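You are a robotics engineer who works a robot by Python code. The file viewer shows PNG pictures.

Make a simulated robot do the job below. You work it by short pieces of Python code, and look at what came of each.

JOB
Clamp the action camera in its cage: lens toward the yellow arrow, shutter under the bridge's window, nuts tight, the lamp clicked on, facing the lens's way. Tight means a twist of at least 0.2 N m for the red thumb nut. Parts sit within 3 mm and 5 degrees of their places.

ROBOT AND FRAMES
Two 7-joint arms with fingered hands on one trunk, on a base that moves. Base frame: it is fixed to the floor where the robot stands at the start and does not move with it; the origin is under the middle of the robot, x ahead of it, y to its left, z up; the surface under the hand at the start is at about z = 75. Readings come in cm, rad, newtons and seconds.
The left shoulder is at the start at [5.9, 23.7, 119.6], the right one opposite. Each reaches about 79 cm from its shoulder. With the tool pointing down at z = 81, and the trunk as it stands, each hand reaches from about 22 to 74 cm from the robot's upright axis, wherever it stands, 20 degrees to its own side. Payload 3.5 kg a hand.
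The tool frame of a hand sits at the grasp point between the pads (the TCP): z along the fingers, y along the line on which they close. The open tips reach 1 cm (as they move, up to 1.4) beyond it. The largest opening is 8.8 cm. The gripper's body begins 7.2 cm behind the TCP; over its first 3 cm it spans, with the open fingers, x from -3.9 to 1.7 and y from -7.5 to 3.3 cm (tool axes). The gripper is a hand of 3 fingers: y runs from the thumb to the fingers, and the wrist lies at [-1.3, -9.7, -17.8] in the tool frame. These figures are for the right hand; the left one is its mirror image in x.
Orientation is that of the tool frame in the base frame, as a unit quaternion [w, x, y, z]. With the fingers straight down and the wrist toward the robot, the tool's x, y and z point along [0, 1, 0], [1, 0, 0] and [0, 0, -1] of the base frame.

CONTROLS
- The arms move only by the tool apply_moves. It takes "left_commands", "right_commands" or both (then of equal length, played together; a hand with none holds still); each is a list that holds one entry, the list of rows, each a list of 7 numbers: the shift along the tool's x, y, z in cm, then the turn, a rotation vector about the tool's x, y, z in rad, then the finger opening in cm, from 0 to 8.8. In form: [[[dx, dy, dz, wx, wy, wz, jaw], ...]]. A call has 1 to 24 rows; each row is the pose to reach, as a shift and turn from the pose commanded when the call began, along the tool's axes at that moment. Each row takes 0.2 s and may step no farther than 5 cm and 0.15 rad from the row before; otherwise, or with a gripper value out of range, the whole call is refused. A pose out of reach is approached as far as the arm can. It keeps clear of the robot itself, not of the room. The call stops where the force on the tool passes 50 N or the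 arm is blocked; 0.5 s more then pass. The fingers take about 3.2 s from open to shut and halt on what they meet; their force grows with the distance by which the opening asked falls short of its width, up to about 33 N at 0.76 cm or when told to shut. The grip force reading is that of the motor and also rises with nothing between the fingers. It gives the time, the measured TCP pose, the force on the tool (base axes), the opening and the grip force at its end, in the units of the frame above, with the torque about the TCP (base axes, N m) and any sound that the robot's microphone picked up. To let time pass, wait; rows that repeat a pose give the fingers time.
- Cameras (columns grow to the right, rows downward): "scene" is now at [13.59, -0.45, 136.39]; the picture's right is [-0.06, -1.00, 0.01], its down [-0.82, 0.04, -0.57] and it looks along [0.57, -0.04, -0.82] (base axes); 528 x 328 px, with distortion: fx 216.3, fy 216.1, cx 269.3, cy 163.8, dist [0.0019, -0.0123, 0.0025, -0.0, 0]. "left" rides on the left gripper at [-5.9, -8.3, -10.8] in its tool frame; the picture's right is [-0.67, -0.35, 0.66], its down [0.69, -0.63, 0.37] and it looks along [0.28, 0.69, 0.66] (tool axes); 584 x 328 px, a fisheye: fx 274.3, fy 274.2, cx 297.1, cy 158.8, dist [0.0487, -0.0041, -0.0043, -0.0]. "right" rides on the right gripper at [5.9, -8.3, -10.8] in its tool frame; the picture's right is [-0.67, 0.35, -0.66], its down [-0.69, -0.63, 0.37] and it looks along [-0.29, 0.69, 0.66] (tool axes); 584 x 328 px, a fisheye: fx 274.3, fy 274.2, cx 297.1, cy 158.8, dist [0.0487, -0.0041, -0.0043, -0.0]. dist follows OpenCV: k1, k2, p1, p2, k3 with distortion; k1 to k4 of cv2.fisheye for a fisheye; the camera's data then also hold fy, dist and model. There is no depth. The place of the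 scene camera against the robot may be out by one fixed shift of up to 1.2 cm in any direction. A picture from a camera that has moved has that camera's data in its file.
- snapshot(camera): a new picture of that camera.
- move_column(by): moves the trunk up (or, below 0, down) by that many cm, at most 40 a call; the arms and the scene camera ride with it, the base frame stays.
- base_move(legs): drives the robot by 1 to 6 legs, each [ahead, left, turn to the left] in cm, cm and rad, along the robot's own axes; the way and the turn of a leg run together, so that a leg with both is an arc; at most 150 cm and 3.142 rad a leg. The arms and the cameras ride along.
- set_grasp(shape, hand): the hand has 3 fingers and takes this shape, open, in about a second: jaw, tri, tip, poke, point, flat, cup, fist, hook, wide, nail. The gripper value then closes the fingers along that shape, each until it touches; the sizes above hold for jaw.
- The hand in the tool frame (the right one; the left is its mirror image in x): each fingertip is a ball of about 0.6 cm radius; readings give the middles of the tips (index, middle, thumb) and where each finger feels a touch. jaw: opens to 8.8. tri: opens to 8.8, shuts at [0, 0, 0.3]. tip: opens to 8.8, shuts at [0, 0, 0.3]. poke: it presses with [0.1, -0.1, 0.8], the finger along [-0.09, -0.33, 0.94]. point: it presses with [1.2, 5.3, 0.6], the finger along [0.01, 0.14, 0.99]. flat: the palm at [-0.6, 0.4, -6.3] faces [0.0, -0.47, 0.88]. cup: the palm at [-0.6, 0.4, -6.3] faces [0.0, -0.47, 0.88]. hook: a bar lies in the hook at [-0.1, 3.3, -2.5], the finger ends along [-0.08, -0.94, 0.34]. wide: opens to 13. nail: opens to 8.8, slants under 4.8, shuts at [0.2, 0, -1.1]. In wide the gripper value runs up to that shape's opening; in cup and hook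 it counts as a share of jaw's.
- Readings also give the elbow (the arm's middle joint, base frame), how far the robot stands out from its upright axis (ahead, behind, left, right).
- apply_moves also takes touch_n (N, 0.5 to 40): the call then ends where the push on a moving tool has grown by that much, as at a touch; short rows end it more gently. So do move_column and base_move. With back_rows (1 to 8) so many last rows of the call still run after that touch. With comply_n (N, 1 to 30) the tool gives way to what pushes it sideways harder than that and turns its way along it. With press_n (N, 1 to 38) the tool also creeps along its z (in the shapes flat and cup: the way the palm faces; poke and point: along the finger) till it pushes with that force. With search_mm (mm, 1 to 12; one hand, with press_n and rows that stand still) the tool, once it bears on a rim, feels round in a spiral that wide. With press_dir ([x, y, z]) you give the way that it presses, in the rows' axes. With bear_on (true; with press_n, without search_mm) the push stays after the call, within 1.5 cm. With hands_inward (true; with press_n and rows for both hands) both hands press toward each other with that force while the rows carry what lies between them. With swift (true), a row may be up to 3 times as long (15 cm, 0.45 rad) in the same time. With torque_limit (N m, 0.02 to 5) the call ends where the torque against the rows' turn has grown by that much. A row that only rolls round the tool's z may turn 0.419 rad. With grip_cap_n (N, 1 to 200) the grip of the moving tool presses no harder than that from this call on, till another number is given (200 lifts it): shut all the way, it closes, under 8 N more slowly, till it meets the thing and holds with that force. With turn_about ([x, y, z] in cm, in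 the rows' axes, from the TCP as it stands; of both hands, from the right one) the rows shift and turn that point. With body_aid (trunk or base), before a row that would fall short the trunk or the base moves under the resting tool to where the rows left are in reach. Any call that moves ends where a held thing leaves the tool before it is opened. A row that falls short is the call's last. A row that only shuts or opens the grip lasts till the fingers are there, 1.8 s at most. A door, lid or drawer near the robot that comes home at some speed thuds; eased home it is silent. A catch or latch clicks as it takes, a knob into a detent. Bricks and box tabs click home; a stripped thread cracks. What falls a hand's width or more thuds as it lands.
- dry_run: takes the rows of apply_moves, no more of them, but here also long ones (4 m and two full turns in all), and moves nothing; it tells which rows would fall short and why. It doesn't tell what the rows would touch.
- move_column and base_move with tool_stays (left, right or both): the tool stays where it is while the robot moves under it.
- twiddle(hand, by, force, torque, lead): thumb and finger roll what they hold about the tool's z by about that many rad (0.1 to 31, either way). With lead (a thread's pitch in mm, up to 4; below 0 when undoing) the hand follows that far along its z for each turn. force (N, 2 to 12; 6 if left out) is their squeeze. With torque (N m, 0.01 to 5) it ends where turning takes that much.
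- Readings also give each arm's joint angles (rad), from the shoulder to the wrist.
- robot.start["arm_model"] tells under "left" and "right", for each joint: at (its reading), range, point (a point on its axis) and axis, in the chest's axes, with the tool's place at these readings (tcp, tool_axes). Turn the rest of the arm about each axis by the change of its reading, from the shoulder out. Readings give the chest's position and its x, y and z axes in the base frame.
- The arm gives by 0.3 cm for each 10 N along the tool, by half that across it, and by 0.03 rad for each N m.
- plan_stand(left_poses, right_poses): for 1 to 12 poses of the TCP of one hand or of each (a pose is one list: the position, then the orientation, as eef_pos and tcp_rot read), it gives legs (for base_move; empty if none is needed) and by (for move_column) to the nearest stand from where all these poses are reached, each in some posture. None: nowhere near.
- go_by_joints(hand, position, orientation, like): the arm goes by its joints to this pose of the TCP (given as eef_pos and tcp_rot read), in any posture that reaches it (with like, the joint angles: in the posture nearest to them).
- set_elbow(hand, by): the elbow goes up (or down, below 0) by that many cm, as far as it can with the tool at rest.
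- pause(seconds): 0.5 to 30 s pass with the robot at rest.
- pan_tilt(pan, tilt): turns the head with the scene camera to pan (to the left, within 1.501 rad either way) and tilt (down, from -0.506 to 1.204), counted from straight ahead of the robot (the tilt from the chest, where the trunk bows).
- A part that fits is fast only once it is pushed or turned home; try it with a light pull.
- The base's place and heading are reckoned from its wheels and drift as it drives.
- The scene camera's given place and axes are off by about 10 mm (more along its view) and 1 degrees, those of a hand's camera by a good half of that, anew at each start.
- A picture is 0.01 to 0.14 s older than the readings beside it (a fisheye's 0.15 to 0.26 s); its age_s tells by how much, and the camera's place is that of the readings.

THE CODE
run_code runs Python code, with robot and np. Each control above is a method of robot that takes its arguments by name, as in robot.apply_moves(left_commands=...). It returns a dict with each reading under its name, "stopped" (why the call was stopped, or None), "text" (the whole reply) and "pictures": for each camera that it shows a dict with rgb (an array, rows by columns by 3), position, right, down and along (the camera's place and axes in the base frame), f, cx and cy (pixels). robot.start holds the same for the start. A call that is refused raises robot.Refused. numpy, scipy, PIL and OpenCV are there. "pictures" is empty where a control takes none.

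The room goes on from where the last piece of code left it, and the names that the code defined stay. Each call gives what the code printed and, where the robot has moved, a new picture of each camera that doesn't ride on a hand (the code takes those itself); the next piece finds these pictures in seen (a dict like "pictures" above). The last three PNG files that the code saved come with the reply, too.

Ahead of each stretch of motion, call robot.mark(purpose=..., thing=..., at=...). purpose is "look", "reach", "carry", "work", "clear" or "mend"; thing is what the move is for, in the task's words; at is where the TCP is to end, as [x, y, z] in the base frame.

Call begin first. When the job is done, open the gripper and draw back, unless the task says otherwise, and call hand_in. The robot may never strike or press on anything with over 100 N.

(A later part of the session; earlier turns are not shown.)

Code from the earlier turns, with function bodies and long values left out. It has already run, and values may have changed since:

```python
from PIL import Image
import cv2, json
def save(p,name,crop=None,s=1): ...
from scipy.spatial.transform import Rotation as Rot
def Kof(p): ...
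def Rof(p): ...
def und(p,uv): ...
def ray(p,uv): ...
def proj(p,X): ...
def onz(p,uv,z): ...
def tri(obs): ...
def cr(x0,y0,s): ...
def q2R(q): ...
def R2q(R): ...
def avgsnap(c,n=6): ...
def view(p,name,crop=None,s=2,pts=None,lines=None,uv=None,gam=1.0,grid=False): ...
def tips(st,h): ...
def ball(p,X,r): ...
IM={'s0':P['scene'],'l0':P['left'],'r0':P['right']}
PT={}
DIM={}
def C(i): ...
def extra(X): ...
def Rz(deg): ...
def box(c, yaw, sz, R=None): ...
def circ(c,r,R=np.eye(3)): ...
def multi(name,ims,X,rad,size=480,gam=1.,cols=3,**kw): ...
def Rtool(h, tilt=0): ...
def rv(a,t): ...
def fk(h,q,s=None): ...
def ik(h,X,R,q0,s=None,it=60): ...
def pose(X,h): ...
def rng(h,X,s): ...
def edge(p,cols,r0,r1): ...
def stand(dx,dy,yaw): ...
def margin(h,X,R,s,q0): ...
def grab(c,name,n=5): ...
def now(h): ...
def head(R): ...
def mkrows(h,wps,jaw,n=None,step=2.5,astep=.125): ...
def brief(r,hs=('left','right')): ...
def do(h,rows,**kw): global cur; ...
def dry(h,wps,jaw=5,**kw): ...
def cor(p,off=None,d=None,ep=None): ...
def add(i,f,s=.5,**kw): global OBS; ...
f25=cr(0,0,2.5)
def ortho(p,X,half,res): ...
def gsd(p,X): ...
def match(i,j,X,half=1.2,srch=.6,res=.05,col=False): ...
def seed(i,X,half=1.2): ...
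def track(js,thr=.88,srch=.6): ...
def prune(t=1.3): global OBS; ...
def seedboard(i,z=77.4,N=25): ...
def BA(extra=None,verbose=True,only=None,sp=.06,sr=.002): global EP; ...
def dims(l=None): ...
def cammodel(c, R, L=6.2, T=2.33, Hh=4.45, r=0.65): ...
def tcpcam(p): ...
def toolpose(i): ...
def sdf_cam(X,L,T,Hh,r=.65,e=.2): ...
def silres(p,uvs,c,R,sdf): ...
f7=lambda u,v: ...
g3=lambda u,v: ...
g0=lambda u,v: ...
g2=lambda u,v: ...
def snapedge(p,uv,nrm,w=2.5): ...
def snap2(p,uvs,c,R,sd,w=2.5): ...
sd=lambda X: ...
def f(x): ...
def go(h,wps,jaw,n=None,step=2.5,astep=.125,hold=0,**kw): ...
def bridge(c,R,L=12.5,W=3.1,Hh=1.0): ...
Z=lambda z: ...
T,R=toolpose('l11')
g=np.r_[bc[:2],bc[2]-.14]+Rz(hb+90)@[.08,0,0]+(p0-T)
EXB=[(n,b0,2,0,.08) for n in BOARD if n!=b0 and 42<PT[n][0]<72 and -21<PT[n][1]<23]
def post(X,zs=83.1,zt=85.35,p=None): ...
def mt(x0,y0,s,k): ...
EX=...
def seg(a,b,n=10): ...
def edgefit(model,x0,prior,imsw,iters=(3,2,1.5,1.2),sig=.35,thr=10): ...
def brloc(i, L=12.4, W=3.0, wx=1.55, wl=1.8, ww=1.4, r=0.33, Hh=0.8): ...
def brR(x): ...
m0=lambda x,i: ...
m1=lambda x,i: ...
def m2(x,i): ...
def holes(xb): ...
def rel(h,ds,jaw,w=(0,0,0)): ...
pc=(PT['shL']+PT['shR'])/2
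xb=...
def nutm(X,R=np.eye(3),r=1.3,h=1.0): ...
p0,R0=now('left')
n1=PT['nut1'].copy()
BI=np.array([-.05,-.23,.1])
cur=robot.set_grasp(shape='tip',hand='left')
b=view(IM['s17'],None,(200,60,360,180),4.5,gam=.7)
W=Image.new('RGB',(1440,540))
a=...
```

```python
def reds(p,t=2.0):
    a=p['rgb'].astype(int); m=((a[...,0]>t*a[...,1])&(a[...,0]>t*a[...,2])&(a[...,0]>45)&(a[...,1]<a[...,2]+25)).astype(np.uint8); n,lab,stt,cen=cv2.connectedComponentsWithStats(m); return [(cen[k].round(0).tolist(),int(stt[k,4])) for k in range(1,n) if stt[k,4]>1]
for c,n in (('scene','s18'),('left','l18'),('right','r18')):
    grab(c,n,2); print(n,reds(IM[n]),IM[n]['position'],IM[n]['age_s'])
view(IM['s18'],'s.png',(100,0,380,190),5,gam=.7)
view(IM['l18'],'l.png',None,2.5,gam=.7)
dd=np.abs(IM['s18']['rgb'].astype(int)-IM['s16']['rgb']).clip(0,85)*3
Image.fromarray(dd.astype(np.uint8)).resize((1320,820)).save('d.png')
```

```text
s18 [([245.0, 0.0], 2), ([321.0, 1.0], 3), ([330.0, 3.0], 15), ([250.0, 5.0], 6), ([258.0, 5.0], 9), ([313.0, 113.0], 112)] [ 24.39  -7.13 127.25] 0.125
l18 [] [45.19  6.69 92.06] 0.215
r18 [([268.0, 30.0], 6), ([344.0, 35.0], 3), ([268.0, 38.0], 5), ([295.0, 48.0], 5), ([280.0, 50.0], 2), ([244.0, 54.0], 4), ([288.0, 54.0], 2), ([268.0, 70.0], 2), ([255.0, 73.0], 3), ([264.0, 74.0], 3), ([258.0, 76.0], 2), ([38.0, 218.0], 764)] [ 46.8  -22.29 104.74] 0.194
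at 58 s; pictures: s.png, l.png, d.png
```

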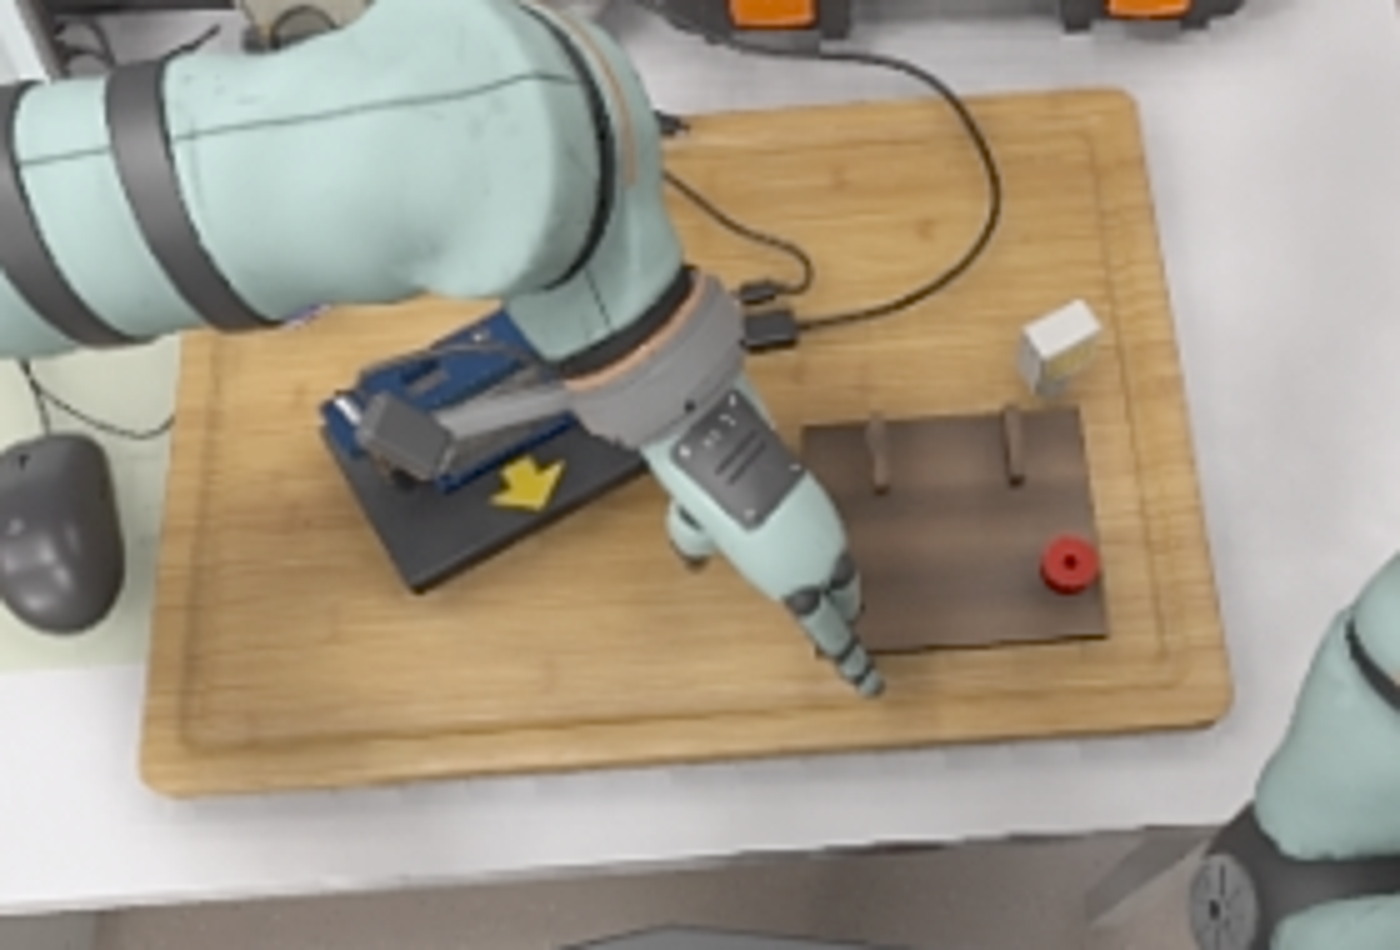

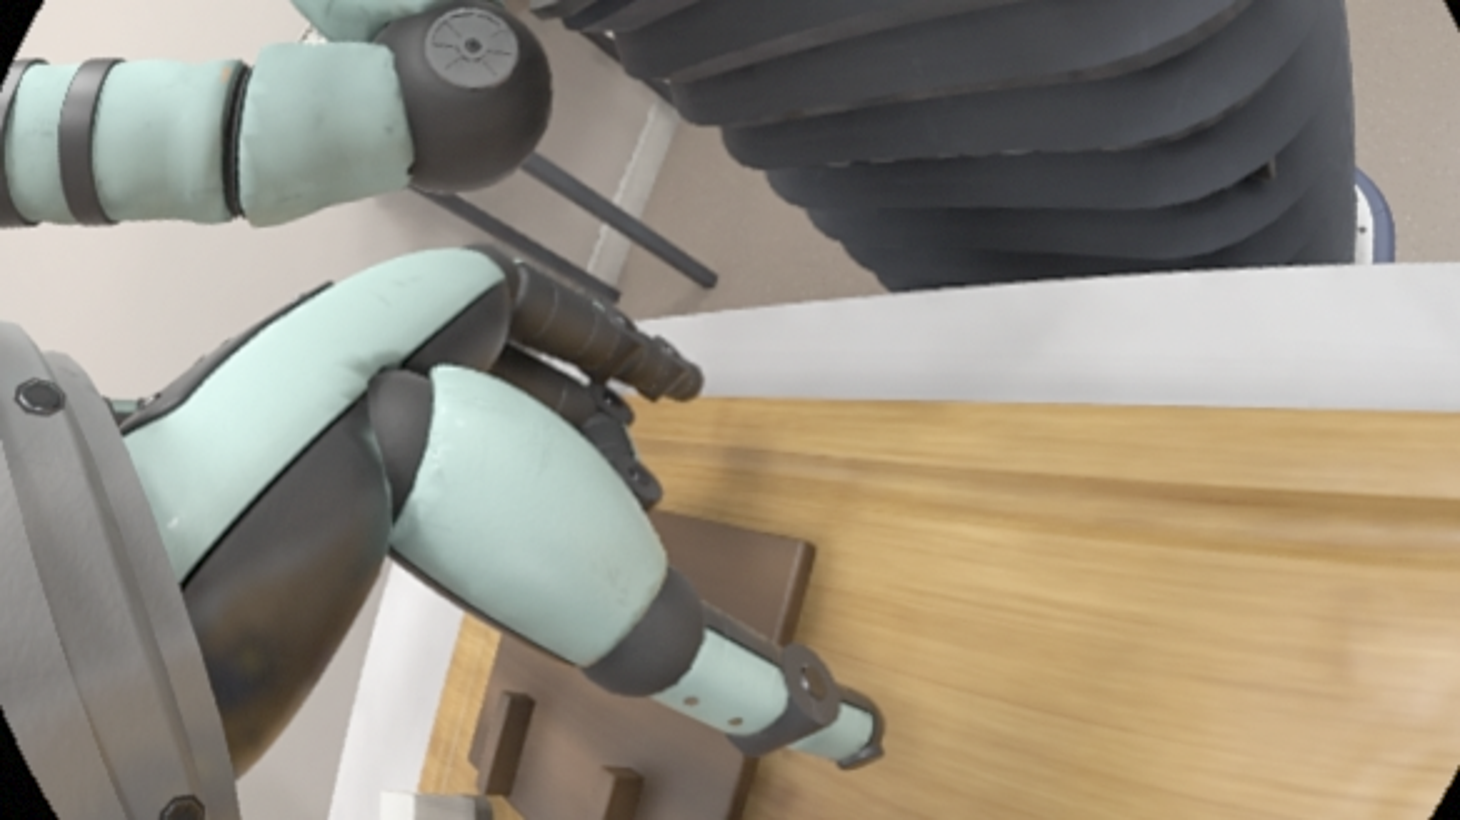

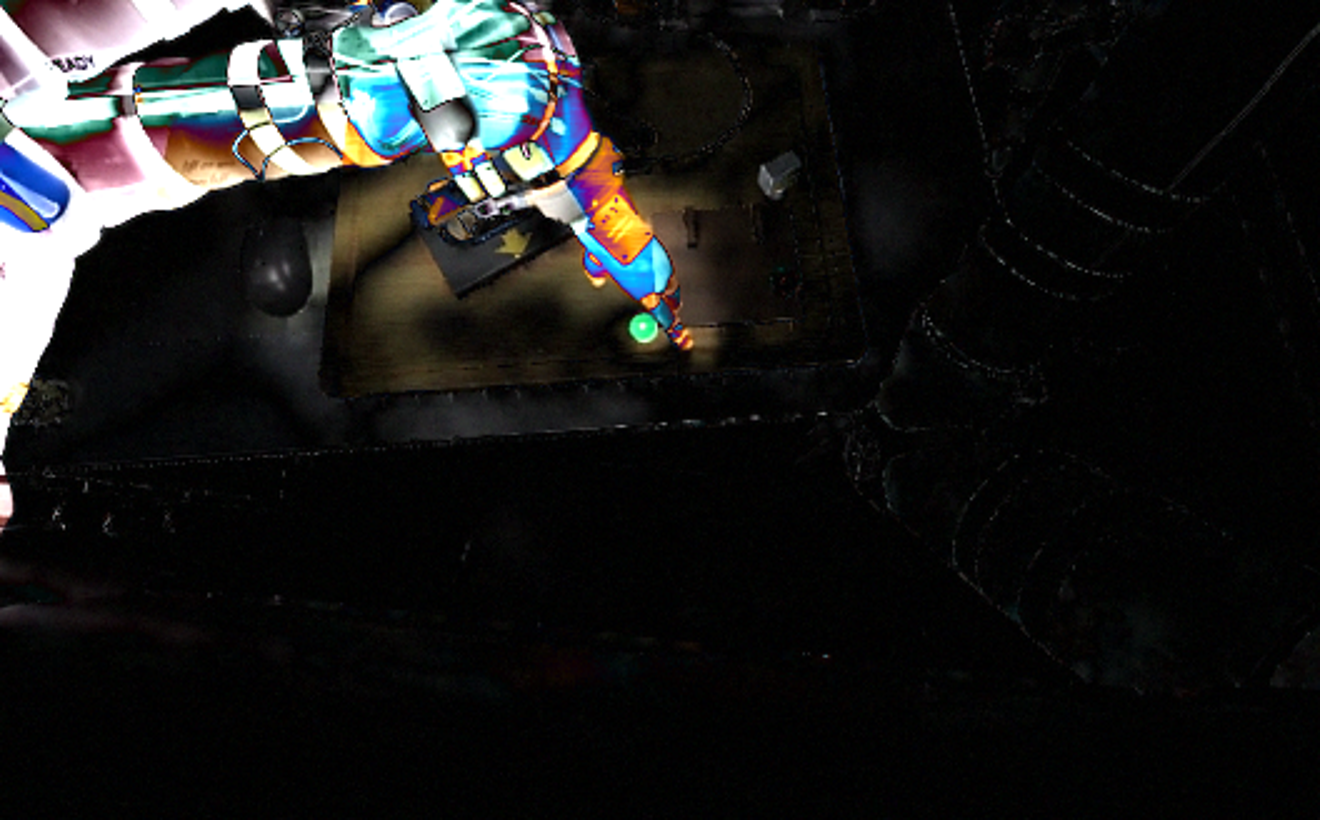

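```python
n2=PT['nut2'].copy()
robot.mark(purpose='reach',thing='red thumb nut on the tray',at=list(n2))
go('left',[([46,-9,83.3],-120),(n2+BI+Z(3),-108)],4.8,hold=2)
print([l for l in cur['text'].split('\n') if 'sound' in l or 'heard' in l])
grab('left','l19');grab('scene','s19'); print(reds(IM['s19']),reds(IM['l19']))
view(cor(IM['l19']),'l.png',None,2.5,lines=nutm(n2),pts=tips(cur,'left')-BI,gam=.8)
view(IM['s19'],'s.png',(100,0,380,190),5,gam=.7)
```

```text
time: 60.5
left_eef_pos: [48.36, -17.14, 82.44]
left_tcp_rot: [-0.001, 0.988, -0.156, 0.002]
left_ft_force: [-0.1, 0.7, -0.2]
left_mean force: [0.51, -0.36, -0.36]
left_ft_torque: [0.01, -0.01, 0.0]
left_opening: 4.71
left_finger_force: 0.1
left_shape: tip
left_fingertips: [[-0.02, 3.07, 0.3], [0.77, -0.32, -3.91], [0.02, -3.06, 0.31]]
left_joint angles: [1.201, 0.513, -1.157, 1.759, 1.726, -1.21, -0.11]
left_elbow: [47.89, 20.21, 100.29]
left joints allow a turn about the tool's z of: [1.571, -1.396]
chest position: [12.74, -6.76, 112.75]
left heading -107.94 z [ 0.004  0.001 -1.   ]
[]
[([324.0, 3.0], 4), ([332.0, 3.0], 7), ([242.0, 100.0], 95), ([313.0, 113.0], 116)] [([338.0, 221.0], 1350)]
at 61 s; pictures: scene, l.png, s.png
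```

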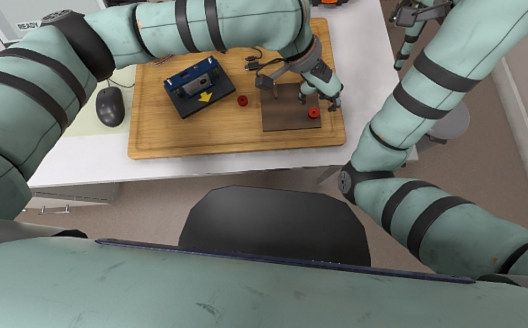

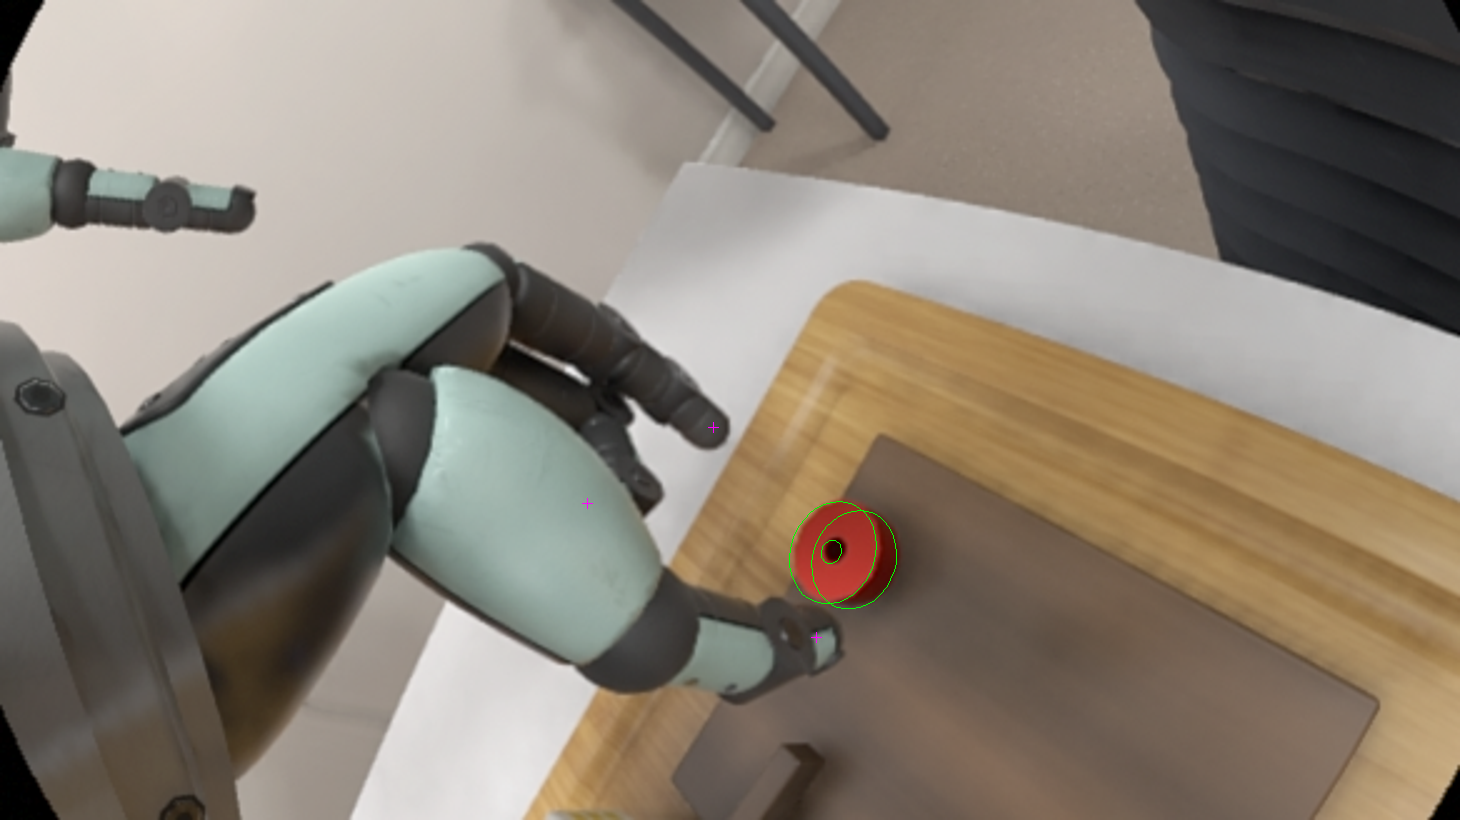

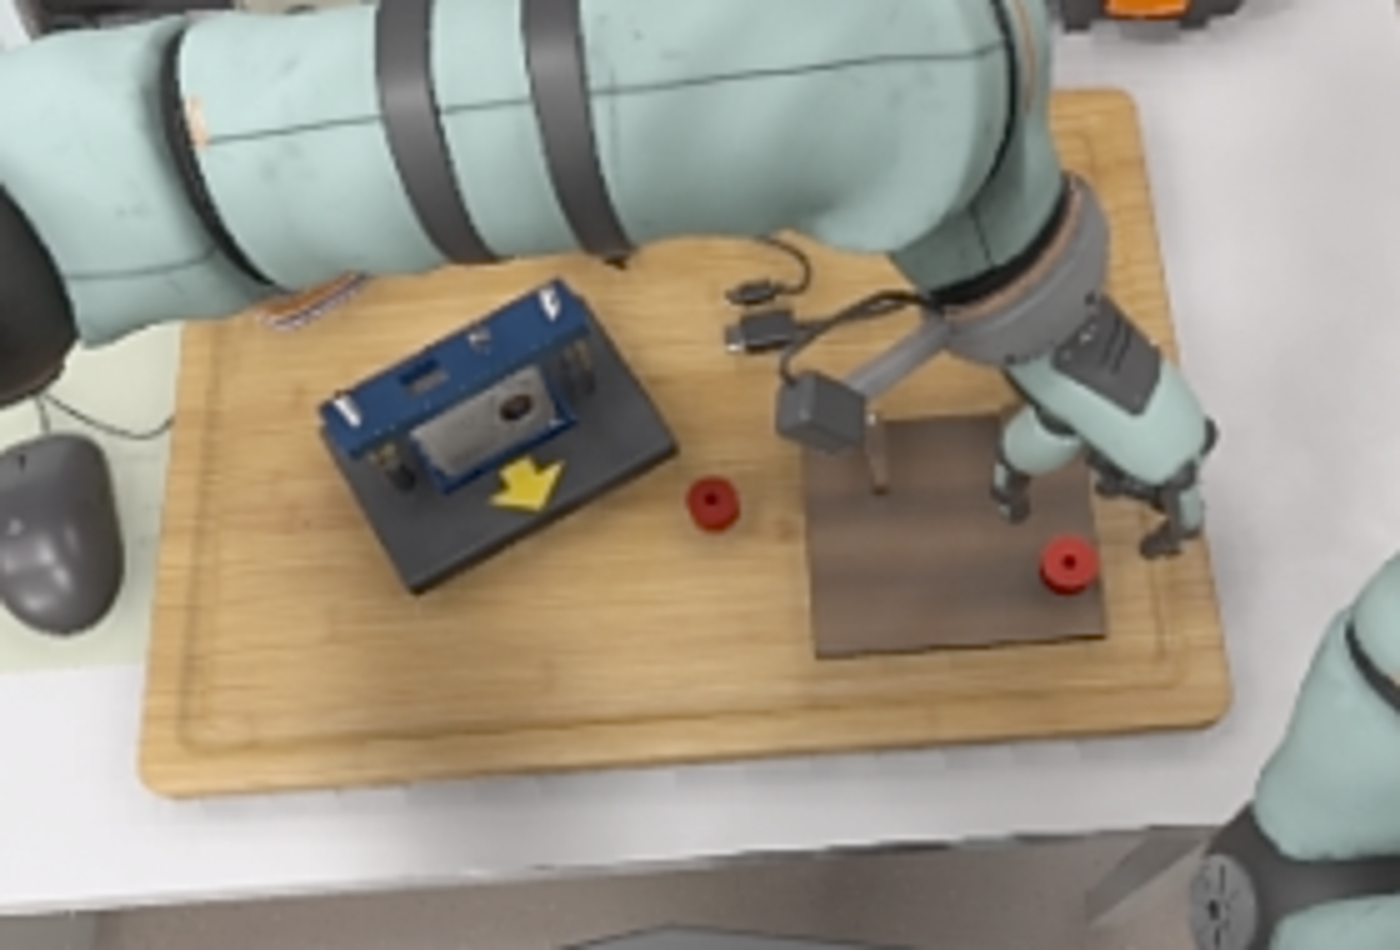

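```python
def darkc(p,uv,r=7):
    u,v=int(round(uv[0])),int(round(uv[1])); a=p['rgb'][v-r:v+r+1,u-r:u+r+1,0].astype(float); yy,xx=np.mgrid[-r:r+1,-r:r+1]; m=np.hypot(xx,yy)<=r
    hi=np.percentile(a[m],75); lo=a[m].min(); w=np.clip((hi-a)/(hi-lo)-.2,0,.5)*m; return np.array([u+(w*xx).sum()/w.sum(),v+(w*yy).sum()/w.sum()])
idn=lambda u,v:(u,v)
add('l19',idn,.3,nut2=darkc(IM['l19'],f25(835,550))); add('r18',idn,.3,nut2=darkc(IM['r18'],(37,218))); add('s19',idn,.3,nut2=darkc(IM['s19'],(313.6,112),3)); add('l12',idn,.3,nut2=darkc(IM['l12'],cr(220,80,4.5)(1115,776),12))
add('l19',f25,trayFR=(882,434))
track(['l18','s18','r18','l19','s19']); BA(EX+EXB,False); prune(1.); BA(EX+EXB,only=['nut2','trayFR','shL','shR','postL','postR']); dims(['l16','l18','l19'])
n2=PT['nut2'].copy(); T,R=toolpose('l19'); p0,R0=now('left'); print(p0-T)
g=n2-Z(.14)+(p0-T)+R0@[0,.06,0]
go('left',[(g,-108)],4.7,step=1.,touch_n=4)
if not cur['stopped']:
    do('left',[[0,0,0,0,0,0,0.],[0,0,0,0,0,0,0.]],grip_cap_n=10)
grab('left','l20');grab('scene','s20')
view(cor(IM['l20']),'l.png',(240,140,380,280),7,lines=nutm(n2),gam=.7)
```

```text
l18 0; s18 23; r18 34; l19 0; s19 10; 
scene [ 0.231  0.215  1.807 -0.01  -0.002 -0.   ] +- [0.113 0.106 0.105 0.002 0.002 0.002]
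left [ 0.044  0.092 -0.013 -0.004  0.005  0.001] +- [0.058 0.041 0.061 0.002 0.001 0.001]
right [ 0.57   0.183  0.432  0.012  0.005 -0.007] +- [0.079 0.076 0.092 0.002 0.002 0.002]
EP [ 0.029  0.053 -0.001] chi2 569.4 n 2198 pts 128 it 8
pruned 3
scene [ 0.257  0.217  1.803 -0.01  -0.002 -0.   ] +- [0.114 0.106 0.105 0.002 0.002 0.002]
left [ 0.044  0.092 -0.011 -0.004  0.005  0.001] +- [0.058 0.041 0.061 0.002 0.001 0.001]
right [ 0.572  0.185  0.435  0.012  0.005 -0.007] +- [0.079 0.076 0.092 0.002 0.002 0.002]
EP [ 0.031  0.06  -0.001] chi2 557.2 n 2192 pts 128 it 8
nut2 [ 48.478 -16.83   79.188] sd [0.04 0.04 0.11] err s0:0.2 r0:0.1 r2:0.6 r3:0.2 l11:0.3 l19:0.1 r18:0.1 s19:0.1 l12:0.0
postL [53.361 15.15  85.417] sd [0.04 0.04 0.09] err s0:0.7 l0:0.1 l6:0.8
postR [58.634  6.609 85.427] sd [0.03 0.03 0.09] err s0:1.1 r0:0.4 l0:1.3 l6:0.3 l7:0.3 l4:0.1 l8:0.5 l11:0.2
shL [53.36  15.162 83.102] sd [0.03 0.03 0.09] err l2:0.2 l7:0.3 l6:0.1 l13:0.1 r0:0.3
shR [58.623  6.604 83.105] sd [0.03 0.03 0.09] err l4:0.2 l7:0.3 l8:0.6 l13:0.7 r0:0.4 l11:0.8
trayFR [ 45.488 -18.784  77.486] sd [0.05 0.05 0.12] err s0:0.4 r0:0.1 r2:0.6 r3:0.9 l11:0.1 l19:0.7
l16 [ 0.014  0.08  -0.038] [ 0.2 -0.5  0.1]
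Traceback (most recent call last):
  File "code45", line 8, in <module>
    track(['l18','s18','r18','l19','s19']); BA(EX+EXB,False); prune(1.); BA(EX+EXB,only=['nut2','trayFR','shL','shR','postL','postR']); dims(['l16','l18','l19'])
                                                                                                                                        ~~~~^^^^^^^^^^^^^^^^^^^^^
  File "code25", line 47, in dims
    for i in (l or DIM): print(i,Rof(IM[i])@DIM[i][:3],(Rof(IM[i])@DIM[i][3:]*1000).round(1))
                                            ~~~^^^
KeyError: 'l18'
at 61 s; pictures: none, as the robot has not moved
```

```python
def dims(l=None):
    for i in (l or DIM):
        if i in DIM: print(i,Rof(IM[i])@DIM[i][:3],(Rof(IM[i])@DIM[i][3:]*1000).round(1))
p=robot.snapshot(camera='left')['pictures']['left']; print(reds(p)); assert abs(reds(p)[0][0][0]-338)<2
n2=PT['nut2'].copy(); T,R=toolpose('l19'); p0,R0=now('left'); print(p0-T)
g=n2-Z(.12)+(p0-T)+R0@[0,.06,0]
go('left',[(g,-108)],4.7,step=1.,touch_n=4)
p=robot.snapshot(camera='left')['pictures']['left']; p['cam']='left'; rr=reds(p); print(rr,proj(cor(p),n2-Z(.5)))
if not cur['stopped'] and rr and np.linalg.norm(np.array(max(rr,key=lambda a:a[1])[0])-proj(cor(p),n2-Z(.5))[0])<12:
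    do('left',[[0,0,0,0,0,0,0.],[0,0,0,0,0,0,0.]],grip_cap_n=10)
grab('left','l20');grab('scene','s20')
view(cor(IM['l20']),'l.png',(240,140,380,280),7,lines=nutm(n2),gam=.7)
```

```text
[([338.0, 221.0], 1346)]
[-0.166 -0.286  0.015]
time: 62.3
left_eef_pos: [48.41, -16.97, 79.08]
left_tcp_rot: [-0.001, 0.988, -0.156, 0.002]
left_ft_force: [0.8, -0.3, -0.2]
left_ft_torque: [-0.04, 0.03, 0.03]
left_opening: 4.63
left_finger_force: 0.1
left_shape: tip
left_fingertips: [[-0.02, 2.87, 0.33], [0.77, -0.32, -3.91], [0.01, -3.02, 0.16]]
left_joint angles: [1.14, 0.487, -1.178, 1.703, 1.672, -1.169, -0.182]
left_elbow: [46.96, 20.03, 98.58]
left joints allow a turn about the tool's z of: [1.92, -1.396]
chest position: [12.74, -6.78, 112.75]
left heading -107.94 z [ 0.004  0.001 -1.   ]
[([305.0, 209.0], 1662)] [[302.542 208.374]]
time: 64.4
left_eef_pos: [48.4, -16.98, 79.1]
left_tcp_rot: [-0.001, 0.988, -0.156, 0.002]
left_ft_force: [0.2, -0.4, 0.0]
left_mean force: [-0.01, 0.22, -0.16]
left_ft_torque: [0.01, -0.02, 0.0]
left_opening: 2.04
left_finger_force: 9.4
left_shape: tip
left_fingertips: [[-0.06, 1.47, 0.23], [0.67, -0.25, -4.54], [0.02, -1.62, 0.22]]
left_touch: [[-0.04, 1.19, 0.34], -, [-0.08, -1.21, 0.18]]
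left_joint angles: [1.14, 0.487, -1.178, 1.705, 1.672, -1.169, -0.182]
left_elbow: [46.96, 20.03, 98.58]
left joints allow a turn about the tool's z of: [1.92, -1.396]
chest position: [12.74, -6.78, 112.75]
left heading -107.94 z [ 0.004  0.001 -1.   ]
at 64 s; pictures: scene, l.png
```

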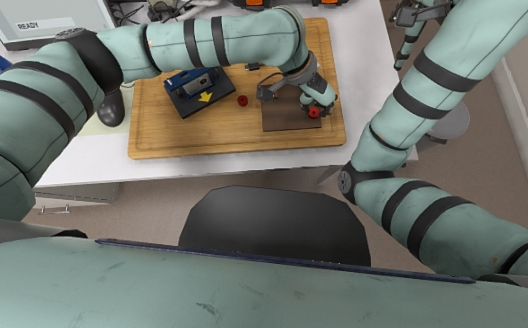

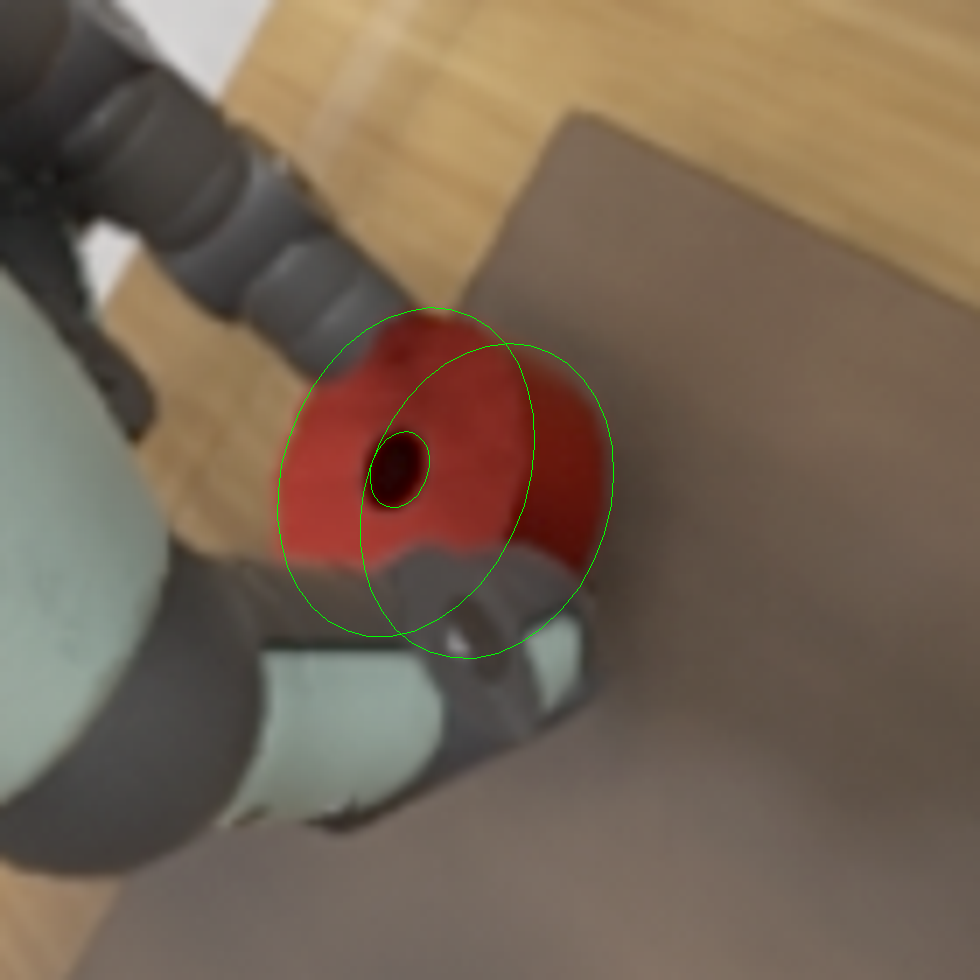

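```python
tL=(PT['postL']+PT['shL'])/2; tL[2]=PT['postL'][2]
robot.mark(purpose='carry',thing='red thumb nut for the left stud',at=list(tL+Z(1.4)))
p0,R0=now('left'); BI=np.array([-.06,-.24,.05])
go('left',[(p0+Z(2.5),R0),([50,-8,86.5],-118),([52,4,89],-128),(tL+BI+Z(2.3),-138)],0.,hold=3)
grab('left','l21');grab('scene','s21'); track(['l20','l21','s21']); BA(EX+EXB,False); prune(1.); BA(EX+EXB,only=['shL','postL']); dims(['l21'])
T,R=toolpose('l21'); print(T)
view(C('l21'),'l.png',(220,90,440,300),5,lines=nutm(T+Z(.12))+[circ(PT['postL'],.3)],gam=.7)
view(C('s21'),'s.png',(130,35,260,120),10,lines=nutm(T+Z(.12))+[circ(PT['postL'],.3)],gam=.7)
```

```text
time: 68.3
left_eef_pos: [53.11, 14.81, 87.66]
left_tcp_rot: [0.004, 0.914, -0.405, -0.002]
left_ft_force: [-0.7, -0.5, 0.1]
left_mean force: [-0.21, 0.04, -0.52]
left_ft_torque: [0.0, -0.01, 0.01]
left_opening: 2.04
left_finger_force: 10.0
left_shape: tip
left_fingertips: [[-0.06, 1.47, 0.23], [0.74, -0.28, -4.92], [0.02, -1.62, 0.22]]
left_touch: [[-0.15, 1.19, 0.37], -, [0.06, -1.17, 0.2]]
left_joint angles: [1.007, 1.26, -0.909, 1.791, 2.642, -1.822, -1.056]
left_elbow: [39.54, 39.41, 108.57]
left joints allow a turn about the tool's z of: [3.142, -2.967]
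chest position: [12.67, -6.68, 112.53]
left heading -137.8 z [-0.007 -0.006 -1.   ]
l20 1; l21 8; s21 26; 
scene [ 0.25   0.214  1.825 -0.009 -0.002 -0.   ] +- [0.112 0.104 0.103 0.002 0.002 0.002]
left [ 0.049  0.087 -0.012 -0.004  0.005  0.002] +- [0.058 0.041 0.06  0.002 0.001 0.001]
right [ 0.567  0.185  0.443  0.012  0.005 -0.007] +- [0.079 0.076 0.091 0.002 0.002 0.002]
EP [ 0.035  0.051 -0.001] chi2 567.0 n 2262 pts 128 it 8
pruned 0
scene [ 0.25   0.214  1.825 -0.009 -0.002 -0.   ] +- [0.112 0.104 0.103 0.002 0.002 0.002]
left [ 0.049  0.087 -0.012 -0.004  0.005  0.002] +- [0.058 0.041 0.06  0.002 0.001 0.001]
right [ 0.567  0.185  0.443  0.012  0.005 -0.007] +- [0.079 0.076 0.091 0.002 0.002 0.002]
EP [ 0.035  0.051 -0.001] chi2 567.0 n 2262 pts 128 it 8
postL [53.366 15.139 85.423] sd [0.03 0.03 0.09] err s0:0.7 l0:0.1 l6:0.8
shL [53.364 15.152 83.11 ] sd [0.03 0.03 0.09] err l2:0.2 l7:0.3 l6:0.1 l13:0.1 r0:0.3
l21 [-0.024  0.059  0.012] [-1.2 -0.2 -0.7]
[53.191 15.187 87.707]
at 68 s; pictures: scene, l.png, s.png
```

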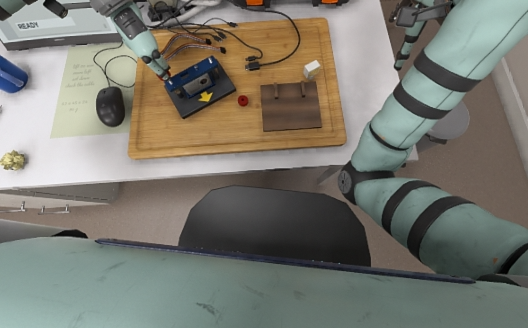

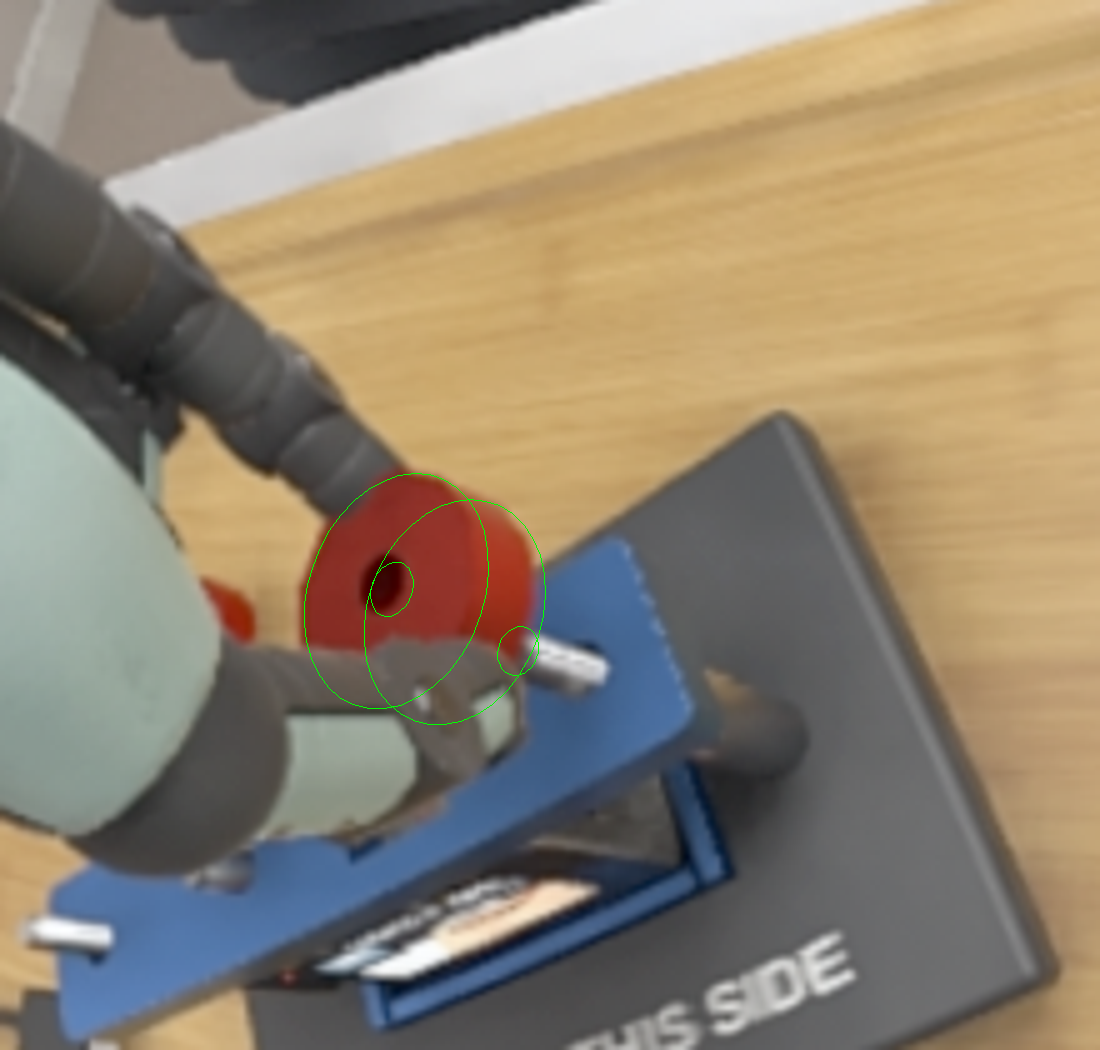

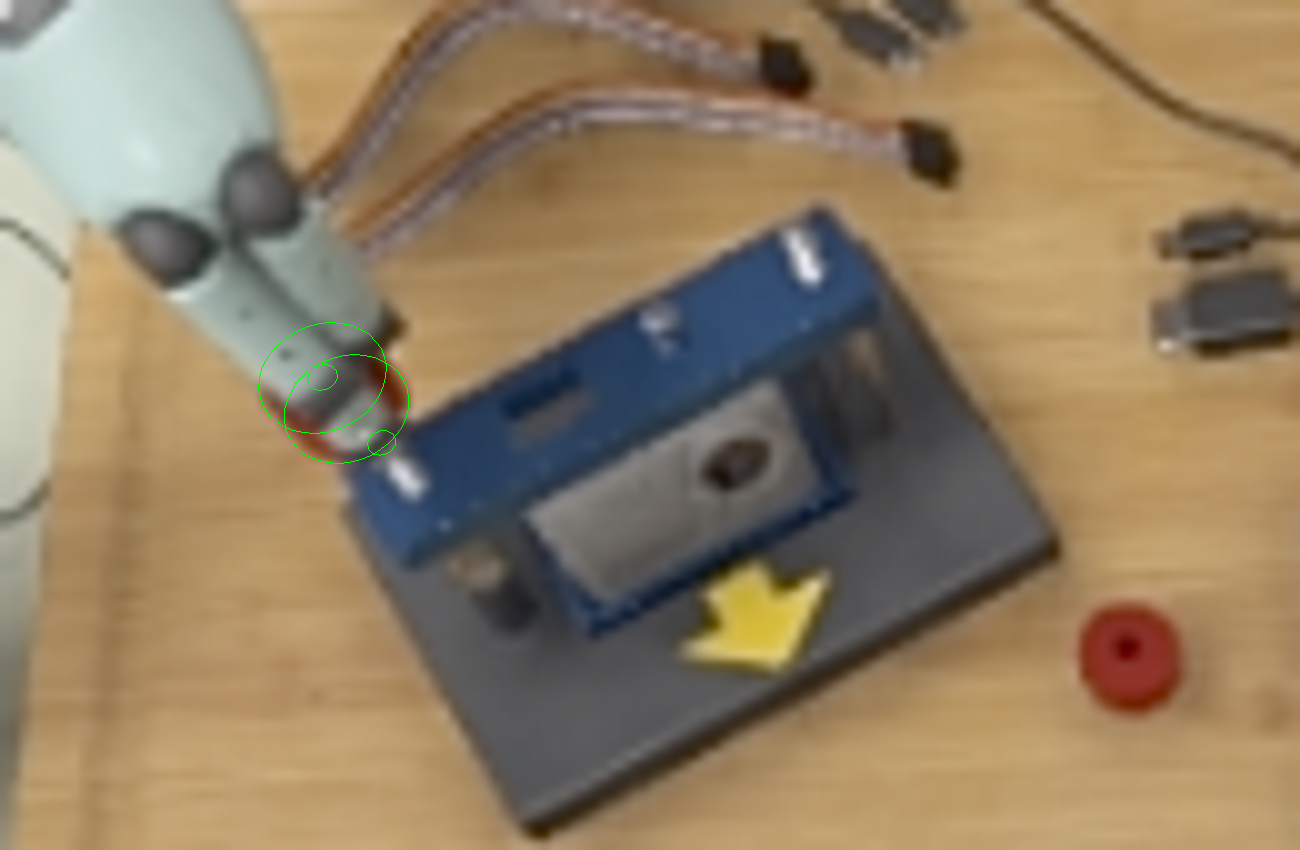

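```python
u20=darkc(IM['l20'],(296,206.7),8); u21=darkc(IM['l21'],(296,206.7),8); print(u20,u21)
T20,R20=toolpose('l20'); nin=R20.T@(onz(C('l20'),u20,PT['nut2'][2])-T20); print('nut in tool',nin)
Xn=onz(C('l21'),u21,(T+R@nin)[2]); tL=(PT['postL']+PT['shL'])/2; tL[2]=PT['postL'][2]; d=tL-Xn; print(Xn,tL,d)
p0,R0=now('left'); w=Rot.from_matrix(Rtool(-138)@R0.T).as_rotvec()
zs=[.2,.4,.55,.7,.82,.94,1.06,1.18,1.3,1.42,1.54,1.66,1.78,1.9]
do('left',rel('left',[[d[0],d[1],-z] for z in zs],0.,w),touch_n=2.5)
grab('left','l22');grab('scene','s22'); track(['l22','s22']); BA(EX+EXB,False)
T,R=toolpose('l22'); u22=darkc(IM['l22'],(296,206.7),8); print(T,u22,onz(C('l22'),u22,(T+R@nin)[2]))
view(C('l22'),'l.png',(240,140,380,280),7,lines=nutm(np.r_[tL[:2],(T+R@nin)[2]],r=1.25),gam=.7)
```

```text
[295.962 206.431] [296.009 206.12 ]
nut in tool [ 0.076  0.132 -0.134]
[53.127 15.042 87.842] [53.365 15.146 85.423] [ 0.238  0.104 -2.419]
time: 70.7
left_eef_pos: [53.4, 15.07, 86.61]
left_tcp_rot: [-0.004, 0.914, -0.407, 0.001]
left_ft_force: [0.4, -0.3, 1.6]
left_ft_torque: [-0.01, -0.02, 0.01]
left_opening: 1.98
left_finger_force: 10.2
left_shape: tip
left_fingertips: [[-0.06, 1.47, 0.23], [0.76, -0.25, -4.99], [-0.07, -1.7, 0.17]]
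left_touch: [[-0.04, 1.11, 0.34], -, [-0.06, -1.27, 0.21]]
left_joint angles: [1.0, 1.241, -0.918, 1.77, 2.613, -1.826, -1.068]
left_elbow: [39.65, 39.23, 107.91]
left joints allow a turn about the tool's z of: [3.142, -2.967]
chest position: [12.65, -6.66, 112.53]
stopped in row 9 (left hand): the force on the tool changed by as much as was asked; the commanded pose now lies on the row's line, as far along as the tool got
left heading -138.01 z [ 0.005  0.006 -1.   ]
l22 7; s22 26; 
scene [ 0.244  0.217  1.834 -0.009 -0.002 -0.   ] +- [0.111 0.103 0.102 0.002 0.002 0.002]
left [ 0.046  0.088 -0.013 -0.004  0.005  0.001] +- [0.058 0.041 0.06  0.002 0.001 0.001]
right [ 0.566  0.182  0.441  0.012  0.005 -0.007] +- [0.079 0.076 0.091 0.002 0.002 0.002]
EP [ 0.037  0.048 -0.001] chi2 574.5 n 2328 pts 128 it 8
[53.58  15.319 86.62 ] [296.861 206.211] [53.519 15.237 86.753]
at 71 s; pictures: scene, l.png
```

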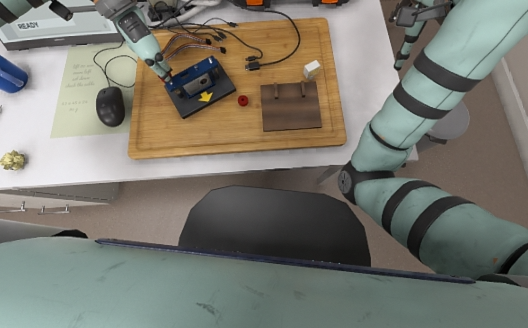

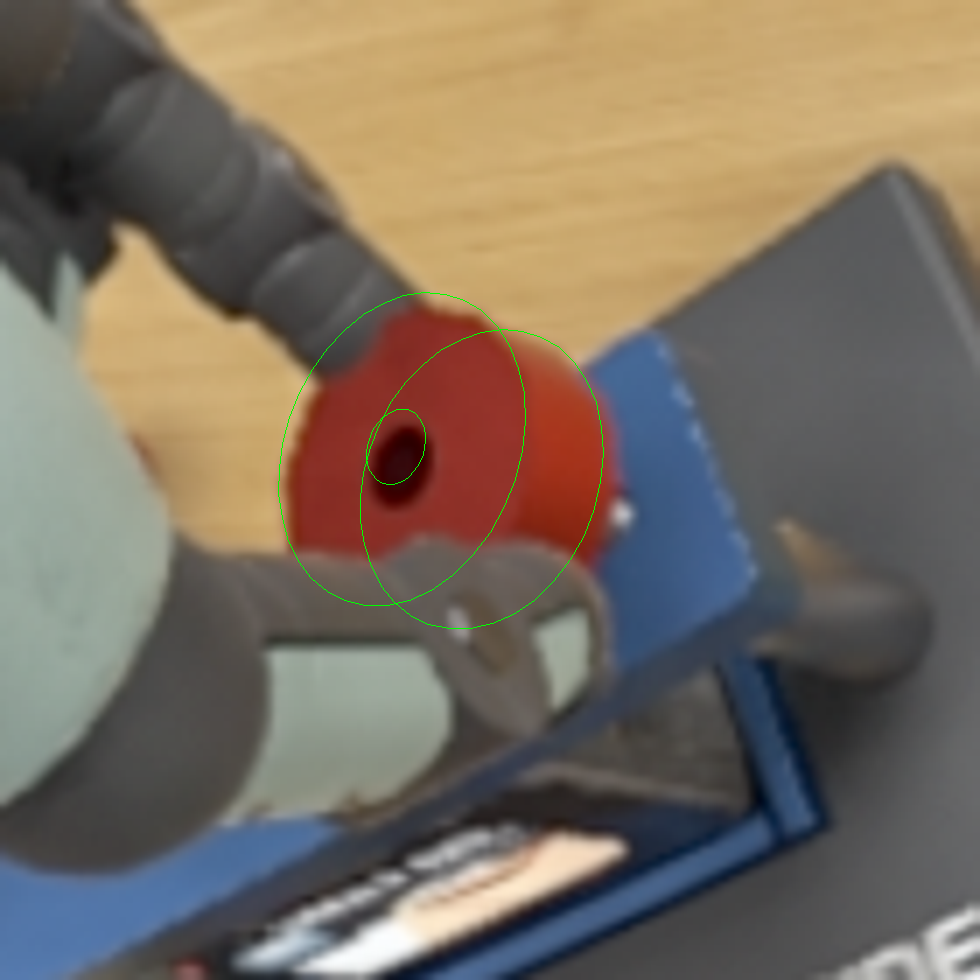

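```python
def three(name,ids,crop,s,gam=.6,lines=None):
    o=[view(C(i),None,crop,s,gam=gam,lines=(lines[k] if lines else None)) for k,i in enumerate(ids)]; W=Image.new('RGB',(o[0].width*len(o),o[0].height))
    for k,a in enumerate(o): W.paste(a,(k*a.width,0))
    W.save(name)
three('a.png',['l20','l21','l22'],(272,176,336,240),7.6)
three('b.png',['s21','s22'],(150,60,185,95),18)
```

```text
at 71 s; pictures: a.png, b.png
```

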